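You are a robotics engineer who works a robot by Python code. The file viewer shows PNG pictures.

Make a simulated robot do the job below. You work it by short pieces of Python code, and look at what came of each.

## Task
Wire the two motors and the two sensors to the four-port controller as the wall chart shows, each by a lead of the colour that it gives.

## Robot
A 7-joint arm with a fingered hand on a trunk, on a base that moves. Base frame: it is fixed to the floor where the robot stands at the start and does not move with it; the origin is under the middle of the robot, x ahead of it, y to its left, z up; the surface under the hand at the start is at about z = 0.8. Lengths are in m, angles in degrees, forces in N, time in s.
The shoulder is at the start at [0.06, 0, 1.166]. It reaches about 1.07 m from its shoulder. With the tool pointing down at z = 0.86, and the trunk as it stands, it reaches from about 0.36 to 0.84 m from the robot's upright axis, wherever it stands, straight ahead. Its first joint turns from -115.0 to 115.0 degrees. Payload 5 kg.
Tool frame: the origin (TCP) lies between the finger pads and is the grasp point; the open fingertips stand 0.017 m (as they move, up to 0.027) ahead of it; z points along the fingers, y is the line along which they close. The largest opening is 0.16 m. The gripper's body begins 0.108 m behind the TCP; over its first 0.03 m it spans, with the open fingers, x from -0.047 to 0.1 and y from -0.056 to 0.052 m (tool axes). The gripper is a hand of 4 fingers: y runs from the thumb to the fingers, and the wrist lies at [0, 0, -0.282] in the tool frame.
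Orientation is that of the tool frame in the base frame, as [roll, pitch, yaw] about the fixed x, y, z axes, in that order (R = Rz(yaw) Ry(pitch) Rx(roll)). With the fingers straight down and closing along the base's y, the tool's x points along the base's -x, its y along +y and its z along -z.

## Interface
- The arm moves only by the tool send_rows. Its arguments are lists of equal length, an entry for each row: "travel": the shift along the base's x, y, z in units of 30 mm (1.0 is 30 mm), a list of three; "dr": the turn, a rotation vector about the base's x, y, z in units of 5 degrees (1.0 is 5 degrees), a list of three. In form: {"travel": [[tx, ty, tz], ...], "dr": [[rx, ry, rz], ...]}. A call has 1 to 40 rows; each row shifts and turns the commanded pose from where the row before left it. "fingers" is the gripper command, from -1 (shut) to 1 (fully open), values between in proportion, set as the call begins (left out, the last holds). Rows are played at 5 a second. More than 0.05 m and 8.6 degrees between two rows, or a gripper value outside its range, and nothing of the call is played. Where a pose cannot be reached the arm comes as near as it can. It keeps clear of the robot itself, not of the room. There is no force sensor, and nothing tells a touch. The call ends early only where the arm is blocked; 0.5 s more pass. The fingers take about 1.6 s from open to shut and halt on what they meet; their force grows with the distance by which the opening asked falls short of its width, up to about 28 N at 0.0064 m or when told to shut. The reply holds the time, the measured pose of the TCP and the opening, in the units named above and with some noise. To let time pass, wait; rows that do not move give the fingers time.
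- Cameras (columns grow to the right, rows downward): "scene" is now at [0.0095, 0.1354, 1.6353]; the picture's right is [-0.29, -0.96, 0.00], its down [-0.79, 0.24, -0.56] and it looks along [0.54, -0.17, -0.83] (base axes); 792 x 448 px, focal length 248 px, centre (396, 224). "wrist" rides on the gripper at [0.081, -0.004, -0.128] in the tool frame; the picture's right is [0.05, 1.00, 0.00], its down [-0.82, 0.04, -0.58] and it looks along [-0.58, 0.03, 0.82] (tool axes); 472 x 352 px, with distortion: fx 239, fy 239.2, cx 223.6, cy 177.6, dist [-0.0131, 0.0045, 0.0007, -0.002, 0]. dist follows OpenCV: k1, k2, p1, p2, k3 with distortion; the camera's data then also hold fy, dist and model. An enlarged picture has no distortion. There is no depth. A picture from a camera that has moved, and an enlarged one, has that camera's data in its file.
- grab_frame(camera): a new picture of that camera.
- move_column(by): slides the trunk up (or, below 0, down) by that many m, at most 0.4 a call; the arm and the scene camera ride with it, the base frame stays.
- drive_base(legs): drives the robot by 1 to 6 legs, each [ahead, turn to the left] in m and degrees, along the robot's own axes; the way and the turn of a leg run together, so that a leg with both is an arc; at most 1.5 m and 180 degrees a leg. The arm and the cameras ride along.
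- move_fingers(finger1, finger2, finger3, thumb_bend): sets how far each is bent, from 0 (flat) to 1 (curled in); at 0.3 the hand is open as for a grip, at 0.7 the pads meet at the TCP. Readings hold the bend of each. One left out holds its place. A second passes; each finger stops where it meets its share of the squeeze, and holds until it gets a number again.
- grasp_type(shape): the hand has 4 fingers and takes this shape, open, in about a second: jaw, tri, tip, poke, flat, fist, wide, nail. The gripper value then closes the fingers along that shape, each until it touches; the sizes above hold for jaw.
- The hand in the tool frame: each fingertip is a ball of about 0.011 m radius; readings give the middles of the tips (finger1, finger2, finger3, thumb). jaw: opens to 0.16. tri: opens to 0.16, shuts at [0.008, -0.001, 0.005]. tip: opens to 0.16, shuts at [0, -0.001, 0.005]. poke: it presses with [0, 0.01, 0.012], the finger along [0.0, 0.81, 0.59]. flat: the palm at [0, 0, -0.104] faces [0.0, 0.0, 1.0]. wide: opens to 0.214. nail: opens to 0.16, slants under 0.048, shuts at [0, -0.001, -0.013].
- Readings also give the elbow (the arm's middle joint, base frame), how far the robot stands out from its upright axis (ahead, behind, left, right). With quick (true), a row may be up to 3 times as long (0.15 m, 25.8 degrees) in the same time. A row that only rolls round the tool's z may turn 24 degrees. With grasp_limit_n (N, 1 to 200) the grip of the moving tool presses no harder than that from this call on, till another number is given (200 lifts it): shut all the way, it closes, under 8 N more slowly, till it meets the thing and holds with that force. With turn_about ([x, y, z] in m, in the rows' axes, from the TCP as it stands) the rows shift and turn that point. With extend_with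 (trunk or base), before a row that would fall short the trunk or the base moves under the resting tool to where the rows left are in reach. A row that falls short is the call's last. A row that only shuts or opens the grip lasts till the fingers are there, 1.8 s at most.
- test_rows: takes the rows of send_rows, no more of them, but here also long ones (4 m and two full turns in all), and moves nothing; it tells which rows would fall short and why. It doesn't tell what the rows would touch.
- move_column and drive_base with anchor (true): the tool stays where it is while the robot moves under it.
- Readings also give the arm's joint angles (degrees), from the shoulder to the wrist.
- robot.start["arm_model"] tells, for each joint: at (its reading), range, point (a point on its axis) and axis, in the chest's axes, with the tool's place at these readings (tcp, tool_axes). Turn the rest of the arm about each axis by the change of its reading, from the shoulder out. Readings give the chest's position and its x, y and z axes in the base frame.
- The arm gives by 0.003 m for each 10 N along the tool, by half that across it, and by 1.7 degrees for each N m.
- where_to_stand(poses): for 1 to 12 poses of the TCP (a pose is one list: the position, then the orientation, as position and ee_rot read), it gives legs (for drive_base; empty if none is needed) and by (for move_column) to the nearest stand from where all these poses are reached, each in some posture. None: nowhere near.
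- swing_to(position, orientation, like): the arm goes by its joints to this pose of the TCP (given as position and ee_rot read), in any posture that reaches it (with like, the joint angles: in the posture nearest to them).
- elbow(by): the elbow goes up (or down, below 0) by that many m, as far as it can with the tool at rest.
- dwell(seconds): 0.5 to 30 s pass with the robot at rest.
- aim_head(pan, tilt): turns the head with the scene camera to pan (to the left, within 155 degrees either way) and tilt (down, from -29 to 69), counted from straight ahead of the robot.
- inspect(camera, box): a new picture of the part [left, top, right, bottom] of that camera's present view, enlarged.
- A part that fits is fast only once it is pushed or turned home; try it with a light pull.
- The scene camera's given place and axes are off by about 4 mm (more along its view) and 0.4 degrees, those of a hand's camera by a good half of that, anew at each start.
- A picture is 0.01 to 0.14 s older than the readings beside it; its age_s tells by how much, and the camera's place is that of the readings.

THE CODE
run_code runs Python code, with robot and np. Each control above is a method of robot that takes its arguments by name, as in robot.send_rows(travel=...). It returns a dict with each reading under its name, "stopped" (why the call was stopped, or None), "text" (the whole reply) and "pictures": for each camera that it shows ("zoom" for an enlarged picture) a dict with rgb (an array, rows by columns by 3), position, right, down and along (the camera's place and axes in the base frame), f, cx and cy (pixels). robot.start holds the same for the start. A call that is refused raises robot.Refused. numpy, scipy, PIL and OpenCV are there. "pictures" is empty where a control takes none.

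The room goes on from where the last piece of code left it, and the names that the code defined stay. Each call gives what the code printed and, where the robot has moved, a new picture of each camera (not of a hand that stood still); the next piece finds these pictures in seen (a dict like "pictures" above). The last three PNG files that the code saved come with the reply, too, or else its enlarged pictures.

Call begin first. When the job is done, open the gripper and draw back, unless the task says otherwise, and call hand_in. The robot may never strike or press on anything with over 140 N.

Request:
begin()

```text
The code runs in /workdir/runs/start0.
clock: 0.0
position: [0.5241, 0.3124, 1.1212]
ee_rot: [180.0, 0.1, 179.9]
grip_width: 0.16
shape: jaw
bend: [0.3, 0.3, 0.3, 0.3]
fingertips: [[0.0301, 0.0896, 0.0073], [-0.0002, 0.09, 0.0069], [-0.0293, 0.0894, 0.0073], [0.0, -0.0914, 0.004]]
joint angles: [-26.2, 21.9, 10.0, 90.0, -27.1, 81.0, -76.2]
elbow: [0.2192, 0.0845, 1.511]
trunk travel left (down, up): [-0.775, 0.215]
robot x, y, heading: [0.0028, -0.0008, -0.2]
stands out: [0.58, 0.302, 0.414, 0.345]
chest position: [-0.0002, -0.0005, 1.1652]
chest axes: [[1.0, 0.0, 0.0], [0.0, 1.0, -0.0002], [0.0, 0.0002, 1.0]]
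head pan, tilt: [-17.1, 55.9]
at 0 s; pictures: scene, wrist
```

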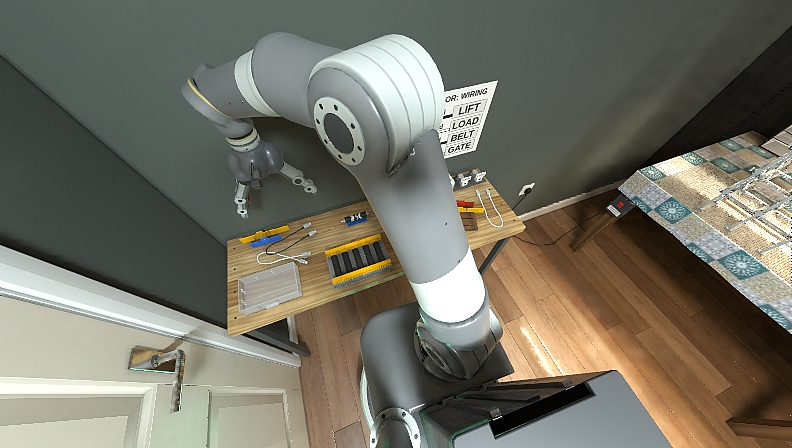

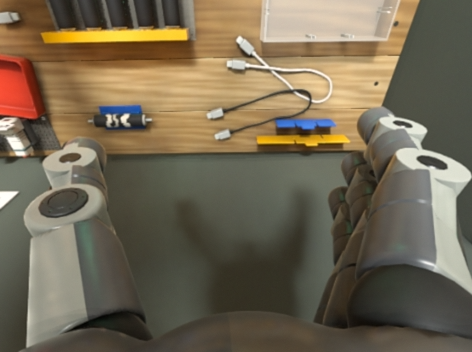

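```python
import json
s=robot.start
for k,v in s.items():
    if k!='pictures': print(k, v)
for c,p in s['pictures'].items():
    print(c,{k:v for k,v in p.items() if k!='rgb'})
r=robot.inspect(camera='scene',box=[400,70,560,250])
r=robot.inspect(camera='scene',box=[220,190,420,330])
```

```text
stopped None
text clock: 0.0
position: [0.5241, 0.3124, 1.1212]
ee_rot: [180.0, 0.1, 179.9]
grip_width: 0.16
shape: jaw
bend: [0.3, 0.3, 0.3, 0.3]
fingertips: [[0.0301, 0.0896, 0.0073], [-0.0002, 0.09, 0.0069], [-0.0293, 0.0894, 0.0073], [0.0, -0.0914, 0.004]]
joint angles: [-26.2, 21.9, 10.0, 90.0, -27.1, 81.0, -76.2]
elbow: [0.2192, 0.0845, 1.511]
trunk travel left (down, up): [-0.775, 0.215]
robot x, y, heading: [0.0028, -0.0008, -0.2]
stands out: [0.58, 0.302, 0.414, 0.345]
chest position: [-0.0002, -0.0005, 1.1652]
chest axes: [[1.0, 0.0, 0.0], [0.0, 1.0, -0.0002], [0.0, 0.0002, 1.0]]
head pan, tilt: [-17.1, 55.9]
clock 0.0
position [0.5241, 0.3124, 1.1212]
ee_rot [180.0, 0.1, 179.9]
grip_width 0.16
shape jaw
bend [0.3, 0.3, 0.3, 0.3]
fingertips [[0.0301, 0.0896, 0.0073], [-0.0002, 0.09, 0.0069], [-0.0293, 0.0894, 0.0073], [0.0, -0.0914, 0.004]]
joint angles [-26.2, 21.9, 10.0, 90.0, -27.1, 81.0, -76.2]
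elbow [0.2192, 0.0845, 1.511]
trunk travel left (down, up) [-0.775, 0.215]
robot x, y, heading [0.0028, -0.0008, -0.2]
stands out [0.58, 0.302, 0.414, 0.345]
chest position [-0.0002, -0.0005, 1.1652]
chest axes [[1.0, 0.0, 0.0], [0.0, 1.0, -0.0002], [0.0, 0.0002, 1.0]]
head pan, tilt [-17.1, 55.9]
arm_model {'at': [-26.17, 21.95, 9.97, 89.96, -27.11, 80.99, -76.24], 'range': [[-112.0, 112.0], [-18.0, 155.0], [-147.0, 147.0], [2.0, 147.0], [-164.0, 164.0], [-164.0, 164.0], [-172.0, 172.0]], 'point': [[0.06, -0.0002, -0.0999], [0.0599, -0.0002, 0.0001], [0.0989, 0.0189, 0.1077], [0.2191, 0.0856, 0.3444], [0.3259, 0.1624, 0.3349], [0.5247, 0.3117, 0.2367], [0.5247, 0.3117, 0.1667]], 'axis': [[0.0, 0.0002, -1.0], [-0.4411, 0.8975, 0.0001], [0.3354, 0.1647, 0.9276], [-0.5785, 0.8131, 0.0648], [0.7438, 0.5585, -0.3672], [-0.206, 0.8413, -0.4998], [0.0002, 0.0004, -1.0]], 'slides': [False, False, False, False, False, False, False], 'tcp': [0.5248, 0.3118, -0.045], 'tool_axes': [[-1.0, -0.0001, -0.0002], [-0.0001, 1.0, 0.0004], [0.0002, 0.0004, -1.0]]}
scene {'position': array([0.0095, 0.1354, 1.6353]), 'right': array([-2.942e-01, -9.557e-01,  2.000e-04]), 'down': array([-0.791 ,  0.2434, -0.5613]), 'along': array([ 0.5364, -0.1653, -0.8276]), 'f': 247.8, 'cx': 396.0, 'cy': 224.0, 'age_s': 0.053}
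wrist {'position': array([0.4444, 0.3074, 1.2485]), 'right': array([-0.0493,  0.9988, -0.0012]), 'down': array([0.8149, 0.0409, 0.5782]), 'along': array([ 0.5775,  0.0276, -0.8159]), 'f': 239.0, 'cx': 223.6, 'cy': 177.6, 'fy': 239.2, 'dist': array([-0.0131,  0.0045,  0.0007, -0.002 ,  0.    ]), 'model': 'radial', 'age_s': 0.043}
at 0 s; pictures: 002_zoom.png, 003_zoom.png
```

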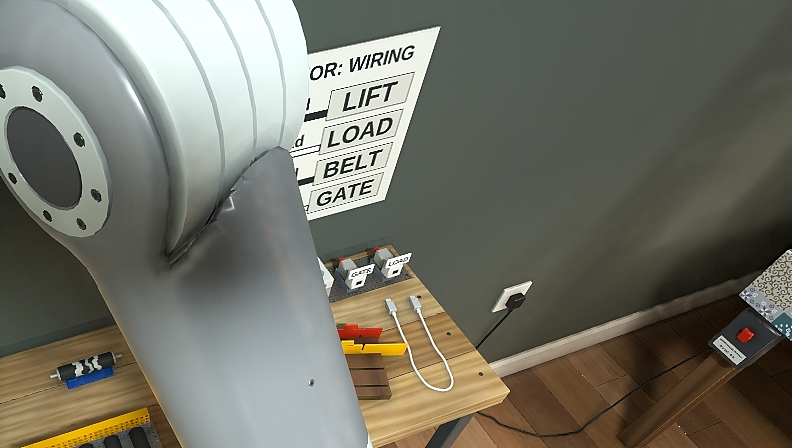

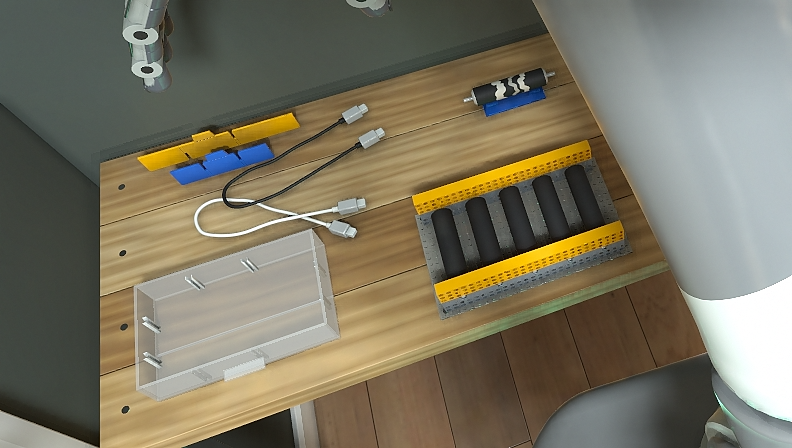

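```python
import numpy as np, cv2, os
from PIL import Image
from scipy.spatial.transform import Rotation as Rot
np.set_printoptions(precision=4,suppress=True)
S={'r':robot.start}
def Rm(e): return Rot.from_euler('xyz',e,degrees=True).as_matrix()
def eul(R): return Rot.from_matrix(R).as_euler('xyz',degrees=True)
def upd(r):
    if 'position' in r: S['r']=r
    return r
def pose():
    r=S['r']; return np.array(r['position'],float),Rm(r['ee_rot'])
def brief(r=None):
    r=r or S['r']
    print('t',r.get('clock'),'pos',r['position'],'rot',r['ee_rot'],'w',r['grip_width'],'stop',r.get('stopped'),'J',r.get('joint angles'),'elbow',r.get('elbow'))
def plan(p0,R0,p1,R1,step=0.03,astep=6):
    dp=np.array(p1)-p0; rv=Rot.from_matrix(R1@R0.T).as_rotvec(degrees=True)
    n=int(max(1,np.ceil(np.linalg.norm(dp)/step),np.ceil(np.linalg.norm(rv)/astep)))
    return [(dp/n/0.03).tolist()]*n,[(rv/n/5).tolist()]*n
def goto(p=None,R=None,step=0.03,astep=6,show=True,**kw):
    p0,R0=pose()
    if p is None: p=p0
    if R is None: R=R0
    t,d=plan(p0,R0,p,R,step,astep)
    for i in range(0,len(t),40):
        r=upd(robot.send_rows(travel=t[i:i+40],dr=d[i:i+40],**kw))
        if r['stopped']: break
    if show: brief(r)
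    return r
def save(pic,name,scale=1):
    im=Image.fromarray(np.asarray(pic['rgb']).astype(np.uint8))
    if scale!=1: im=im.resize((int(im.width*scale),int(im.height*scale)),Image.LANCZOS)
    im.save(name)
def ray(pic,u,v):
    if 'dist' in pic and pic['dist'] is not None:
        K=np.array([[pic['f'],0,pic['cx']],[0,pic.get('fy',pic['f']),pic['cy']],[0,0,1]])
        x,y=cv2.undistortPoints(np.array([[[u,v]]],float),K,np.array(pic['dist'],float))[0,0]
    else:
        x,y=(u-pic['cx'])/pic['f'],(v-pic['cy'])/pic.get('fy',pic['f'])
    d=np.array(pic['along'])+x*np.array(pic['right'])+y*np.array(pic['down'])
    return np.array(pic['position']),d/np.linalg.norm(d)
def onz(pic,u,v,z=0.8):
    o,d=ray(pic,u,v); return o+d*(z-o[2])/d[2]
def proj(pic,P):
    d=np.array(P)-pic['position']; c=np.array([d@pic['right'],d@pic['down'],d@pic['along']])
    if 'dist' in pic and pic['dist'] is not None:
        K=np.array([[pic['f'],0,pic['cx']],[0,pic.get('fy',pic['f']),pic['cy']],[0,0,1]])
        return cv2.projectPoints(c[None],np.zeros(3),np.zeros(3),K,np.array(pic['dist'],float))[0][0,0]
    return np.array([pic['cx']+pic['f']*c[0]/c[2],pic['cy']+pic.get('fy',pic['f'])*c[1]/c[2]])
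def tri(obs):
    A=np.zeros((3,3));b=np.zeros(3);rs=[]
    for pic,u,v in obs:
        o,d=ray(pic,u,v);M=np.eye(3)-np.outer(d,d);A+=M;b+=M@o;rs.append((o,M))
    P=np.linalg.solve(A,b)
    return P,[float(np.linalg.norm(M@(P-o))) for o,M in rs]
PICS={}
p0,R0=pose()
Rdown=Rm([180,0,180])
r=goto([0.48,0.05,1.12],Rdown); PICS['w1']=r['pictures']['wrist']; PICS['s1']=r['pictures']['scene']; save(PICS['w1'],'w1.png',2)
r=goto([0.48,-0.2,1.12],Rdown); PICS['w2']=r['pictures']['wrist']; save(PICS['w2'],'w2.png',2)
print(r['text'])
```

```text
t 2.3 pos [0.4806, 0.0477, 1.1219] rot [179.8, 0.1, 179.9] w 0.16 stop None J [-5.8, 2.5, 0.5, 115.2, -20.2, 73.3, -104.2] elbow [0.116, 0.0049, 1.5491]
Traceback (most recent call last):
  File "code2", line 60, in <module>
    r=goto([0.48,0.05,1.12],Rdown); PICS['w1']=r['pictures']['wrist']; PICS['s1']=r['pictures']['scene']; save(PICS['w1'],'w1.png',2)
                                               ~~~~~~~~~~~~~^^^^^^^^^
KeyError: 'wrist'
at 2 s; pictures: scene, wrist
```

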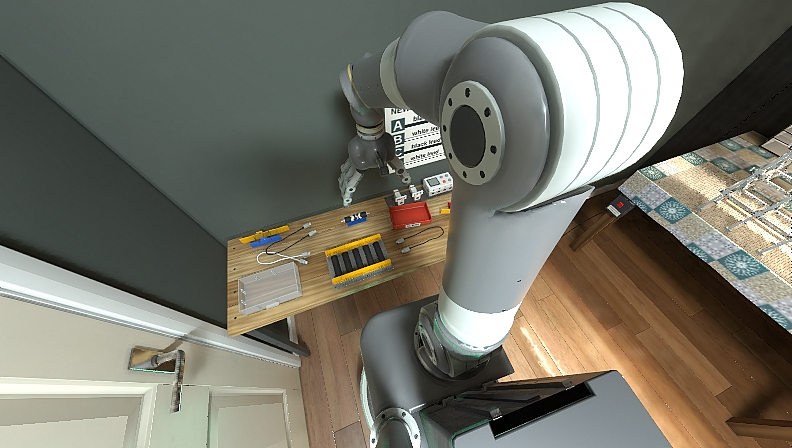

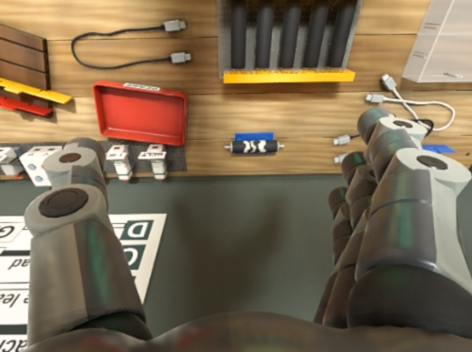

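```python
def grab(c):
    r=robot.grab_frame(camera=c); upd(r); return r['pictures'][c]
def zoom(c,box):
    r=robot.inspect(camera=c,box=[int(x) for x in box]); return r['pictures']['zoom']
PICS['w1']=seen['wrist'];PICS['s1']=seen['scene']
z=zoom('scene',[370,90,470,180]); 
z=zoom('scene',[370,165,470,255]); PICS['z1']=z
```

```text
at 2 s; pictures: 006_zoom.png, 007_zoom.png
```

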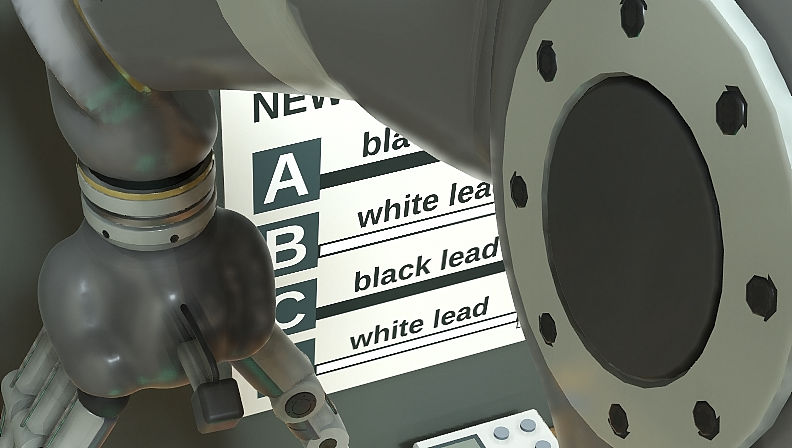

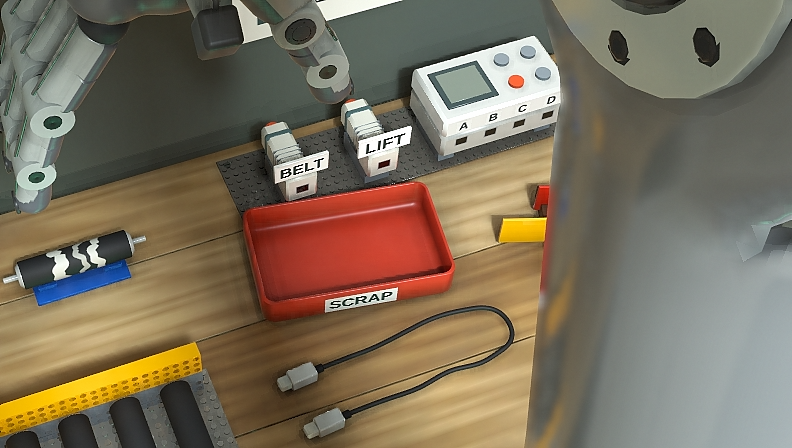

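```python
r=goto([0.48,-0.3,1.12],Rdown)
PICS['w2']=grab('wrist'); PICS['s2']=grab('scene')
save(PICS['w2'],'w2.png',2)
```

```text
t 5.2 pos [0.4805, -0.2994, 1.1158] rot [-180.0, -0.1, -179.9] w 0.16 stop None J [21.4, 16.4, -16.7, 99.0, -16.8, 77.2, -151.5] elbow [0.1926, -0.0602, 1.5255]
at 5 s; pictures: scene, wrist, w2.png
```

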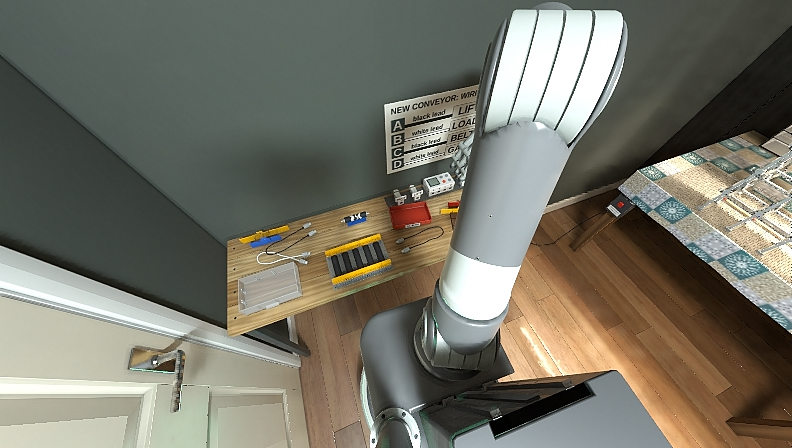

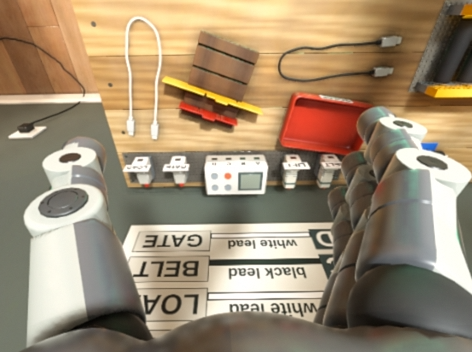

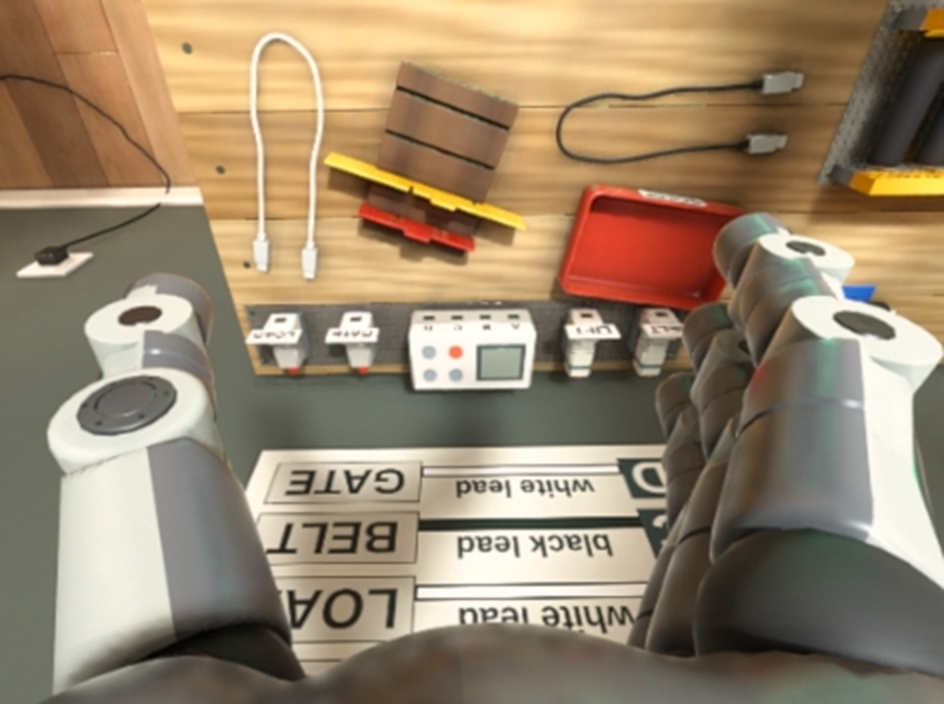

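```python
PICS['z2']=zoom('wrist',[115,125,225,205]); save(PICS['z2'],'a.png',2)
PICS['z3']=zoom('wrist',[195,125,355,205]); save(PICS['z3'],'b.png',2)
PICS['z4']=zoom('scene',[382,170,458,215]); save(PICS['z4'],'c.png',1.5)
print({k:v for k,v in PICS['z2'].items() if k!='rgb'},PICS['z2']['rgb'].shape)
print({k:v for k,v in PICS['z4'].items() if k!='rgb'},PICS['z4']['rgb'].shape)
```

```text
{'position': array([ 0.4007, -0.3038,  1.2448]), 'right': array([-0.0543,  0.9986, -0.0007]), 'down': array([0.8176, 0.0449, 0.574 ]), 'along': array([ 0.5732,  0.0306, -0.8188]), 'f': 1024.8, 'cx': 465.7, 'cy': 229.4, 'age_s': 0.044} (351, 472, 3)
{'position': array([0.0094, 0.1354, 1.6353]), 'right': array([-0.2942, -0.9557,  0.0001]), 'down': array([-0.791 ,  0.2434, -0.5614]), 'along': array([ 0.5365, -0.1653, -0.8276]), 'f': 2467.1, 'cx': 157.1, 'cy': 537.6, 'age_s': 0.055} (448, 792, 3)
at 5 s; pictures: a.png, b.png, c.png
```

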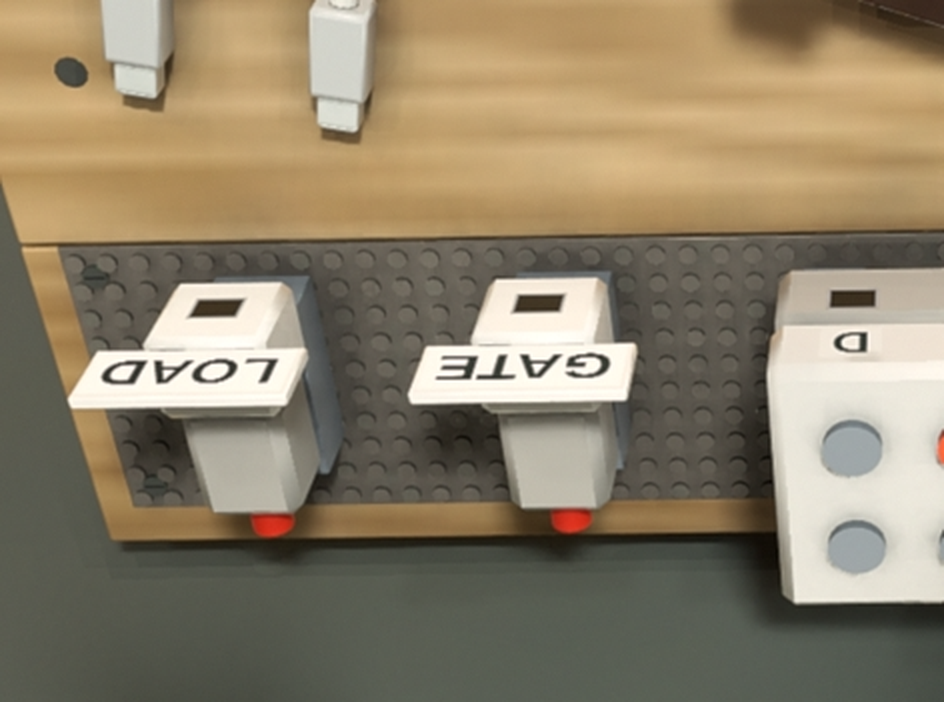

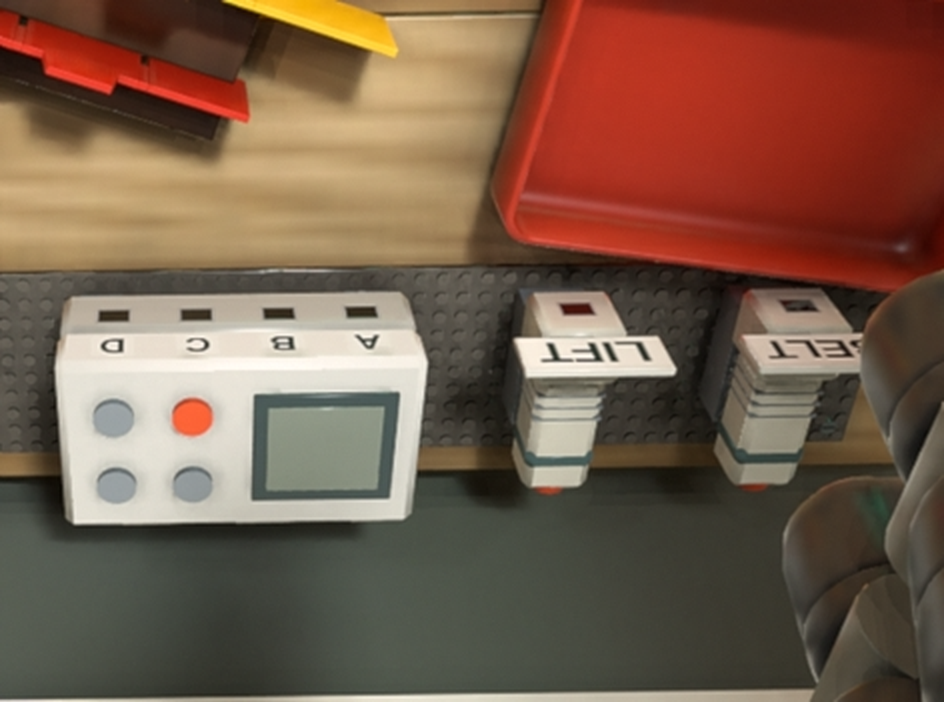

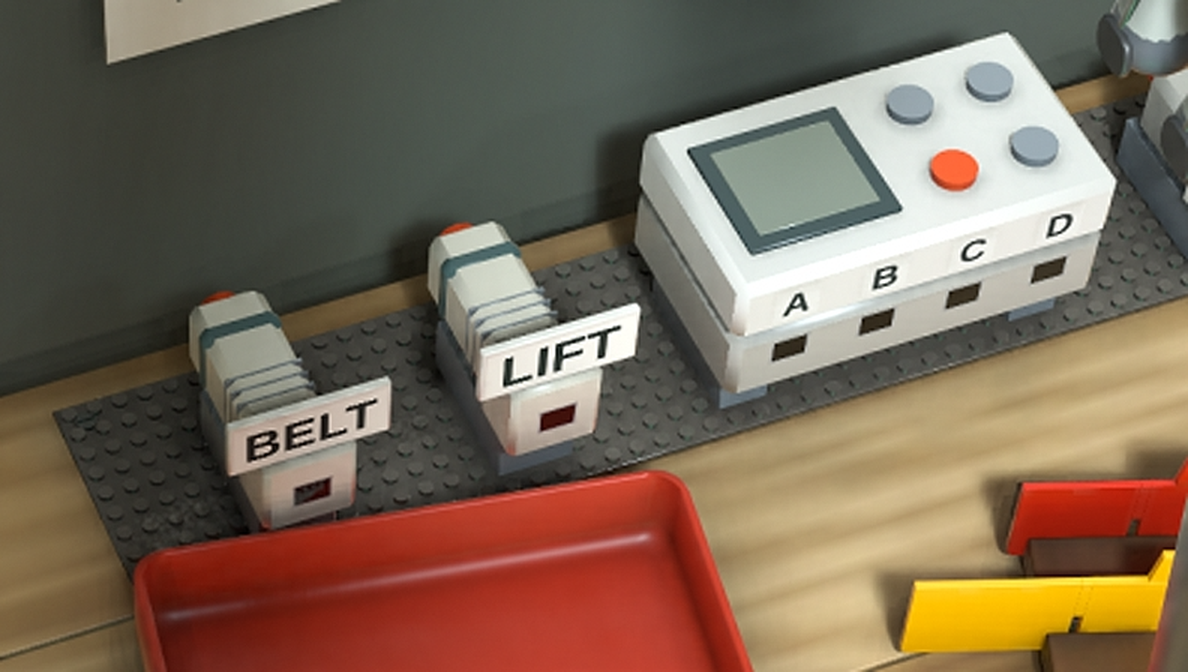

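```python
z=zoom('wrist',[110,100,180,152]); save(z,'a.png',2);PICS['z5']=z
z=zoom('wrist',[345,25,425,85]); save(z,'b.png',2);PICS['z6']=z
z=zoom('scene',[388,220,454,258]); save(z,'c.png',1.5);PICS['z7']=z
```

```text
at 5 s; pictures: a.png, b.png, c.png
```

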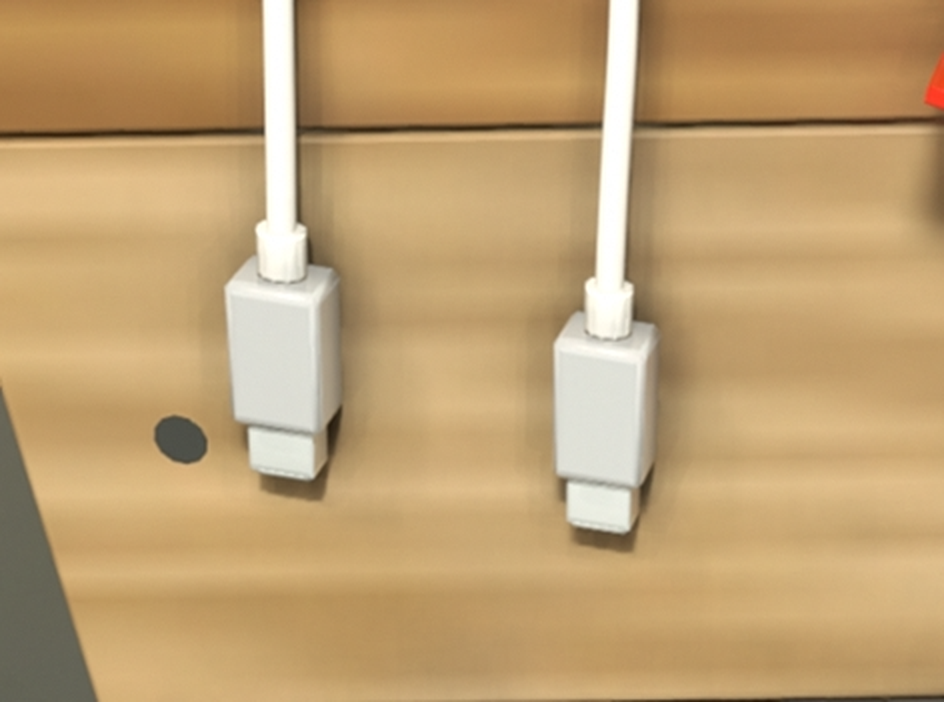

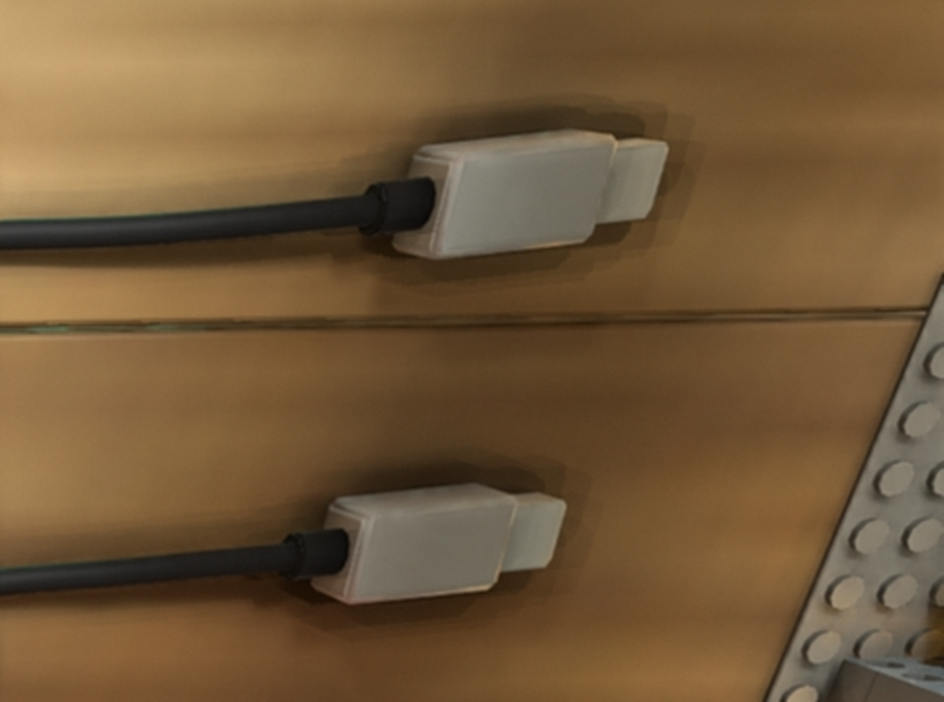

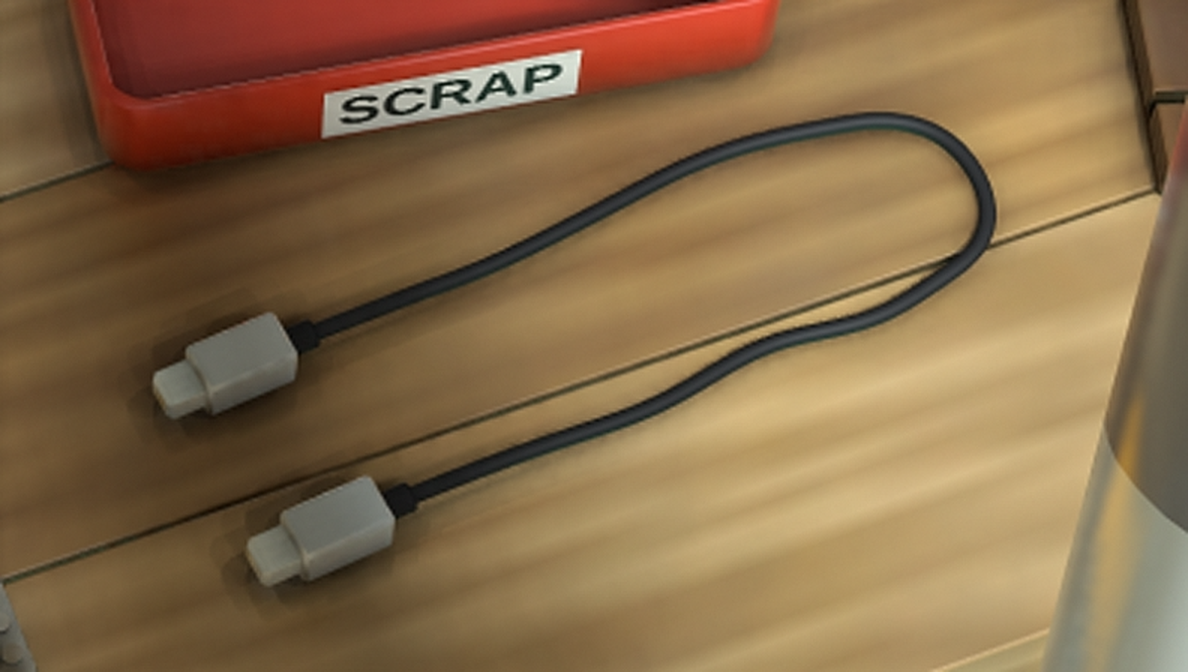

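```python
z=zoom('scene',[245,218,325,270]); save(z,'a.png',1.5);PICS['z8']=z
z=zoom('scene',[375,80,495,180]); save(z,'b.png',1)
z=zoom('wrist',[100,0,300,150]); save(z,'c.png',2);PICS['z9']=z
```

```text
at 5 s; pictures: a.png, b.png, c.png
```

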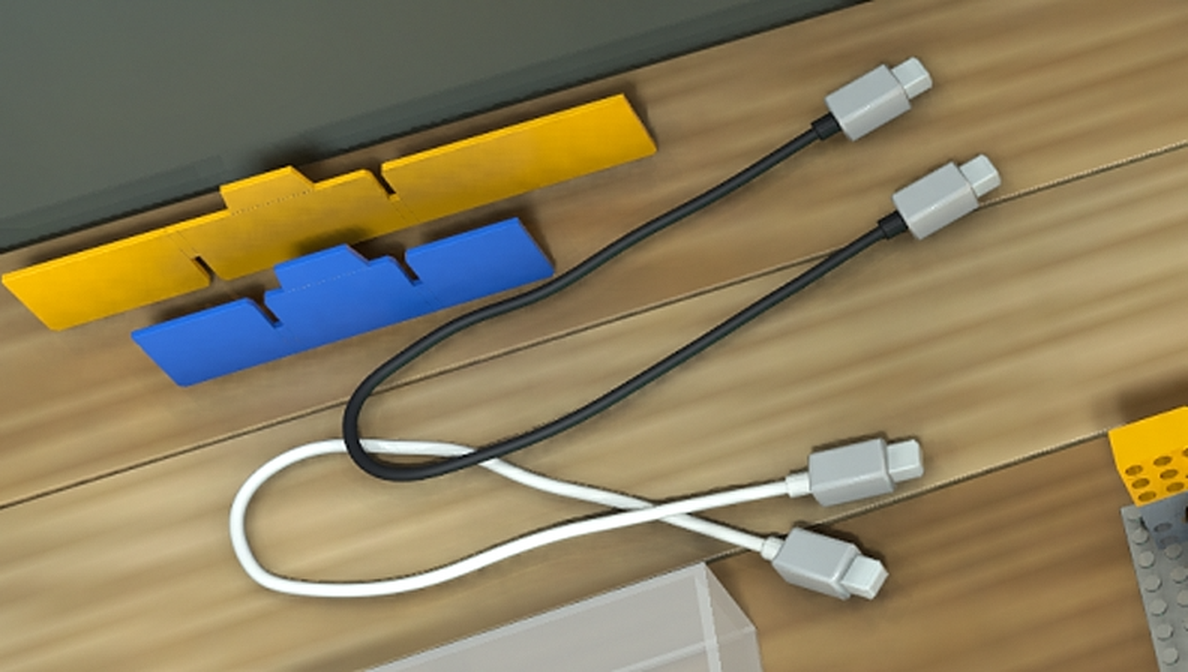

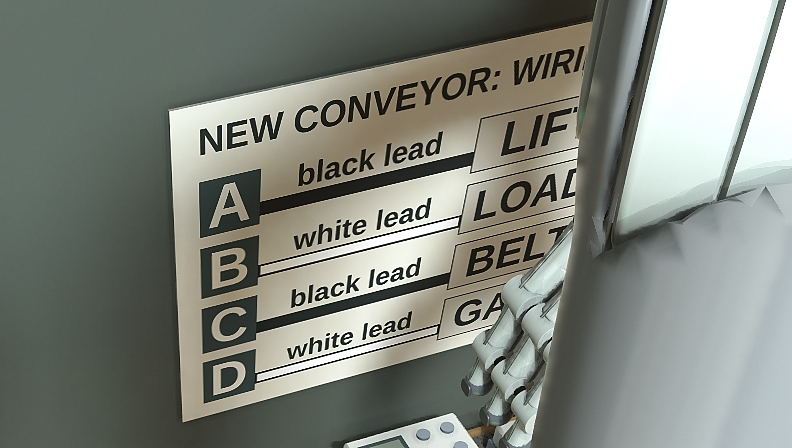

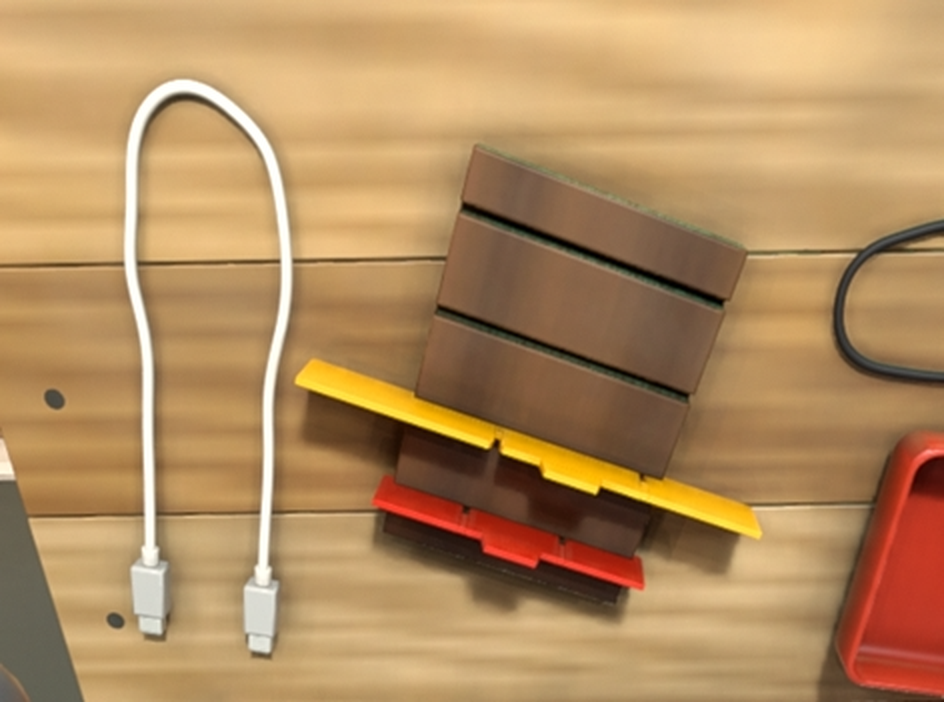

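```python
def sc(u,v,s): return ((u+0.5)/s-0.5,(v+0.5)/s-0.5)
a={'A':((789,349),(361,312)),'B':((876,321),(278,314)),'C':((962,295),(196,315)),'D':((1047,269),(114,316)),'LIFT':((557,417),(576,309)),'BELT':((312,491),(797,306))}
for k,(s_,w_) in a.items():
    print(k,tri([(PICS['z4'],*sc(*s_,1.5)),(PICS['z3'],*sc(*w_,2))]))
# plug tips of black mid lead
print('tip1',tri([(PICS['z7'],*sc(160,385,1.5)),(PICS['z6'],*sc(558,535,2))]))
print('tip2',tri([(PICS['z7'],*sc(255,555,1.5)),(PICS['z6'],*sc(658,181,2))]))
print('tray corner',tri([(PICS['z4'],*sc(672,476,1.5)),(PICS['z3'],*sc(513,235,2))]))
print('ctrl corner',tri([(PICS['z4'],*sc(1007,33,1.5)),(PICS['z3'],*sc(72,522,2))]))
for nm,(u,v) in dict(tl=(555,338),tr=(646,342),bl=(557,477),br=(640,483),nl=(568,484),nr=(630,488),tipl=(568,524),tipr=(630,529),cab=(610,283)).items():
    print(nm,onz(PICS['z5'],*sc(u,v,2),0.812))
for nm,(u,v) in dict(w1=(150,595),w2=(260,610),loop=(182,85),y1=(300,380),y2=(760,535),r1=(375,500),r2=(643,585),b1=(478,147),b2=(745,252)).items():
    print(nm,onz(PICS['z9'],*sc(u,v,2),0.81))
for nm,(u,v) in dict(b1=(868,100),b2=(935,200),bl=(350,430),w1=(848,470),w2=(812,562),wl=(237,530),ye=(650,150),bl2=(552,270),box=(706,565)).items():
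    print(nm,onz(PICS['z8'],*sc(u,v,1.5),0.808))
for nm,(u,v) in dict(b1=(242,362),b2=(338,527),bl=(990,210),tr1=(110,100),tr2=(770,10)).items():
    print(nm,onz(PICS['z7'],*sc(u,v,1.5),0.808))
for nm,(u,v) in dict(c1=(228,240),c2=(228,335),c3=(524,228),c4=(485,178)).items():
    print(nm,onz(robot.start['pictures']['scene'],u,v,0.8))
```

```text
A (array([ 0.6399, -0.2249,  0.8275]), [0.0012905445636931267, 0.0012905445636932293])
B (array([ 0.6427, -0.2532,  0.8271]), [0.0011707158888597427, 0.0011707158888598769])
C (array([ 0.6451, -0.2814,  0.8265]), [0.001123255681815418, 0.0011232556818154124])
D (array([ 0.6475, -0.3096,  0.8258]), [0.0010251226258050036, 0.0010251226258050725])
LIFT (array([ 0.6342, -0.1519,  0.829 ]), [0.0010400235011035449, 0.0010400235011035997])
BELT (array([ 0.6286, -0.0771,  0.8295]), [0.0010429457213451147, 0.0010429457213451724])
tip1 (array([ 0.4682, -0.0078,  0.8046]), [5.556743844606738e-05, 5.556743844596001e-05])
tip2 (array([ 0.4226, -0.0149,  0.8041]), [4.03723397310212e-05, 4.0372339730964774e-05])
tray corner (array([ 0.6096, -0.1775,  0.8232]), [0.001770335178684114, 0.0017703351786842435])
ctrl corner (array([ 0.7153, -0.3213,  0.855 ]), [0.001569778021147344, 0.001569778021147392])
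tl [ 0.5882 -0.433   0.812 ]
tr [ 0.5881 -0.4201  0.812 ]
bl [ 0.6099 -0.4352  0.812 ]
br [ 0.6102 -0.4232  0.812 ]
nl [ 0.6109 -0.4338  0.812 ]
nr [ 0.6111 -0.4248  0.812 ]
tipl [ 0.6174 -0.4345  0.812 ]
tipr [ 0.6177 -0.4255  0.812 ]
cab [ 0.5795 -0.4242  0.812 ]
w1 [ 0.5954 -0.4737  0.81  ]
w2 [ 0.5997 -0.4285  0.81  ]
loop [ 0.416  -0.4334  0.81  ]
y1 [ 0.506  -0.4033  0.81  ]
y2 [ 0.5558 -0.2229  0.81  ]
r1 [ 0.55   -0.3777  0.81  ]
r2 [ 0.5797 -0.2683  0.81  ]
b1 [ 0.4281 -0.337   0.81  ]
b2 [ 0.4545 -0.2432  0.81  ]
b1 [0.6438 0.3172 0.808 ]
b2 [0.6006 0.3014 0.808 ]
bl [0.571  0.4725 0.808 ]
w1 [0.5152 0.3355 0.808 ]
w2 [0.4887 0.3481 0.808 ]
wl [0.5471 0.5037 0.808 ]
ye [0.6447 0.3831 0.808 ]
bl2 [0.6094 0.4139 0.808 ]
box [0.4966 0.3768 0.808 ]
b1 [ 0.4666 -0.026   0.808 ]
b2 [ 0.4219 -0.0331  0.808 ]
bl [ 0.4548 -0.1976  0.808 ]
tr1 [ 0.5409 -0.0183  0.808 ]
tr2 [ 0.5201 -0.1708  0.808 ]
c1 [0.6716 0.6172 0.8   ]
c2 [0.3048 0.5934 0.8   ]
c3 [ 0.3806 -0.5186  0.8   ]
c4 [ 0.6765 -0.504   0.8   ]
at 5 s; pictures: none, as the robot has not moved
```

```python
r=goto([0.47,0.22,1.05],Rdown)
r=upd(robot.grasp_type(shape='nail')); print(r['text'])
def fing(g,n=1,**kw):
    r=upd(robot.send_rows(travel=[[0,0,0]]*n,dr=[[0,0,0]]*n,fingers=g,**kw)); print('g',g,'w',r['grip_width'],'bend',r['bend'],'tips',r['fingertips']); return r
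for g in (-0.4,-0.55,-0.7,-0.82):
    fing(g,2)
p=grab('scene'); u,v=proj(p,S['r']['position']); print(u,v)
z=zoom('scene',[u-50,v-45,u+50,v+15]); save(z,'a.png',1.5)
z=zoom('wrist',[130,60,330,210]); save(z,'b.png',2)
```

```text
t 9.2 pos [0.4691, 0.2204, 1.0498] rot [-179.6, -0.2, -179.9] w 0.16 stop None J [-19.0, 13.4, 10.7, 113.3, -20.4, 63.1, -75.7] elbow [0.1769, 0.047, 1.5333]
clock: 10.1
position: [0.469, 0.22, 1.0499]
ee_rot: [-179.9, -0.2, -179.9]
grip_width: 0.16
shape: nail
bend: [0.02, 0.3, 0.02, 0.27]
fingertips: [[0.0301, 0.1242, -0.0135], [0.0005, 0.0903, 0.0064], [-0.0291, 0.1242, -0.0147], [0.0, -0.0931, 0.0041]]
joint angles: [-18.8, 13.3, 10.7, 113.5, -20.1, 62.9, -76.0]
elbow: [0.1771, 0.0476, 1.5377]
trunk travel left (down, up): [-0.775, 0.215]
robot x, y, heading: [0.0028, -0.0008, -0.2]
stands out: [0.529, 0.302, 0.359, 0.345]
chest position: [-0.0003, -0.0006, 1.1652]
chest axes: [[1.0, 0.0, 0.0], [0.0, 1.0, -0.0001], [0.0, 0.0001, 1.0]]
head pan, tilt: [-17.1, 55.9]
g -0.4 w 0.0486 bend [0.01, 0.62, 0.01, 0.46] tips [[0.0298, 0.1253, -0.0153], [-0.0005, 0.0341, -0.0116], [-0.0298, 0.1251, -0.0145], [0.0001, -0.0372, -0.0128]]
g -0.55 w 0.0343 bend [0.02, 0.66, 0.02, 0.51] tips [[0.031, 0.1231, -0.0134], [0.0003, 0.0276, -0.0129], [-0.0294, 0.123, -0.0142], [0.0002, -0.0304, -0.0134]]
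g -0.7 w 0.0218 bend [0.02, 0.7, 0.02, 0.55] tips [[0.0302, 0.1228, -0.0129], [-0.0001, 0.0223, -0.0127], [-0.0294, 0.1233, -0.0129], [-0.0008, -0.0241, -0.014]]
g -0.82 w 0.0131 bend [0.02, 0.72, 0.02, 0.57] tips [[0.0298, 0.1243, -0.0149], [0.0, 0.0176, -0.0105], [-0.0303, 0.1235, -0.0145], [-0.0001, -0.0201, -0.0143]]
321.3212245758399 219.08177708978727
at 17 s; pictures: scene, wrist, a.png, b.png
```

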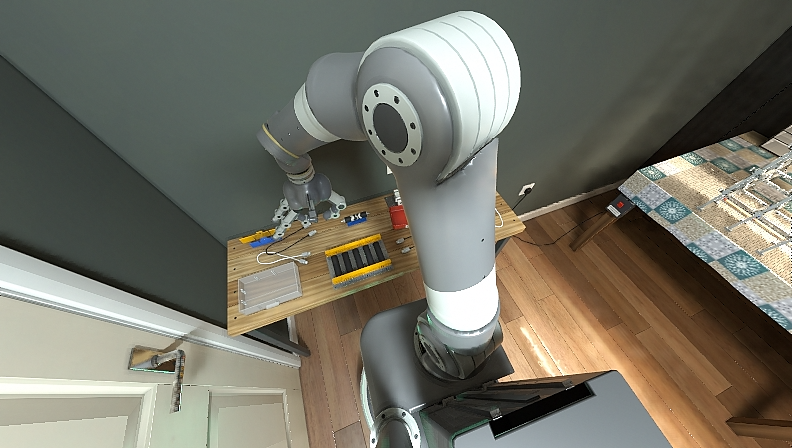

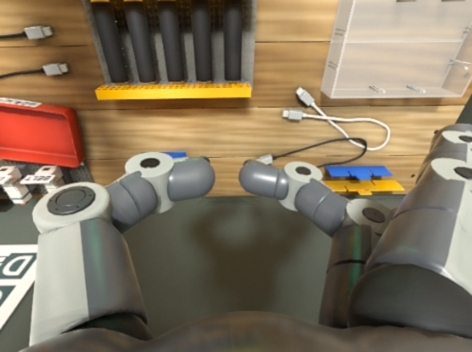

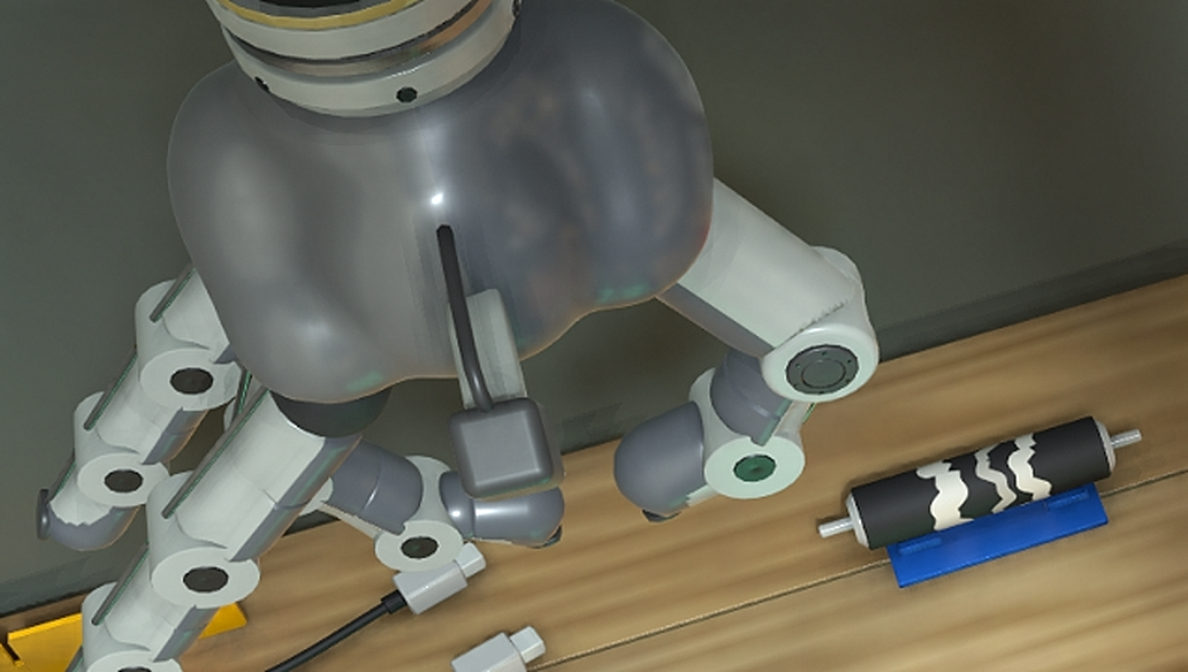

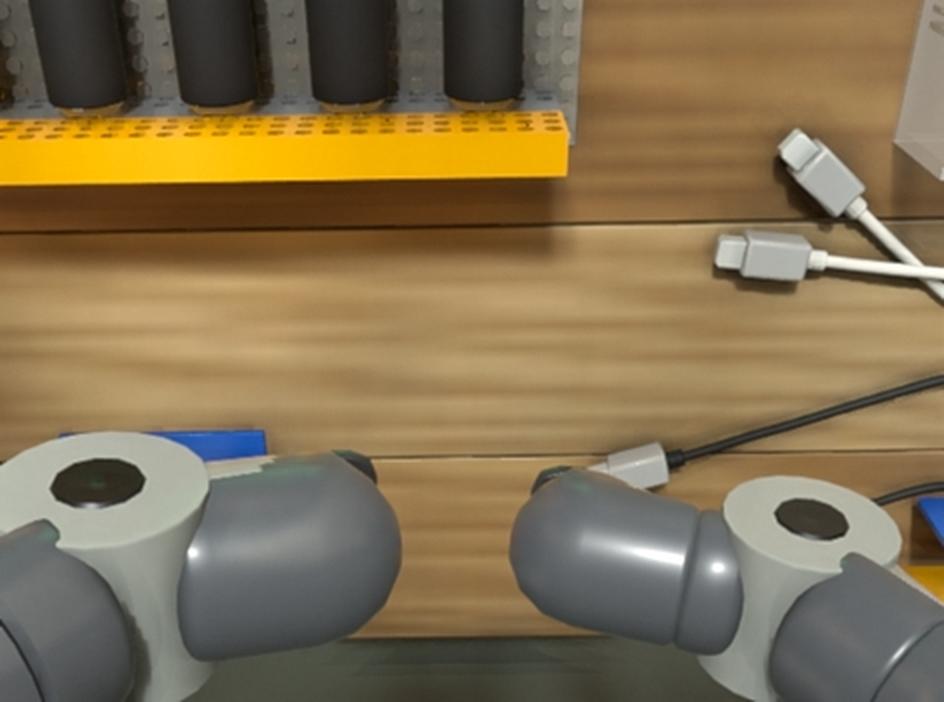

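```python
r=upd(robot.grasp_type(shape='tip'))
for g in (-0.6,-0.82):
    fing(g,2)
p=grab('scene'); u,v=proj(p,S['r']['position']); print(u,v)
z=zoom('scene',[u-50,v-35,u+50,v+25]); save(z,'a.png',1.5)
z=zoom('wrist',[130,60,330,210]); save(z,'b.png',2)
r=upd(robot.grasp_type(shape='tri'))
for g in (-0.6,-0.82):
    fing(g,2)
z=zoom('wrist',[130,60,330,210]); save(z,'c.png',2)
```

```text
g -0.6 w 0.0317 bend [0.01, 0.63, 0.01, 0.62] tips [[0.0307, 0.1253, -0.0155], [0.0004, 0.0262, 0.0055], [-0.0294, 0.1255, -0.0148], [0.0005, -0.0289, 0.0039]]
g -0.82 w 0.0141 bend [0.02, 0.67, 0.02, 0.66] tips [[0.0307, 0.124, -0.0149], [-0.0006, 0.0173, 0.0058], [-0.0299, 0.1236, -0.0144], [0.0004, -0.0203, 0.0042]]
321.3212245758399 219.08177708978727
g -0.6 w 0.0326 bend [0.62, 0.62, 0.02, 0.62] tips [[0.0299, 0.0265, 0.0058], [0.0001, 0.0264, 0.0056], [-0.0299, 0.1236, -0.0144], [-0.0004, -0.0275, 0.0037]]
g -0.82 w 0.0129 bend [0.67, 0.67, 0.03, 0.67] tips [[0.0304, 0.0172, 0.0066], [-0.0003, 0.017, 0.0065], [-0.0306, 0.1227, -0.0129], [-0.0001, -0.0187, 0.0043]]
at 28 s; pictures: scene, wrist, a.png, b.png, c.png
```

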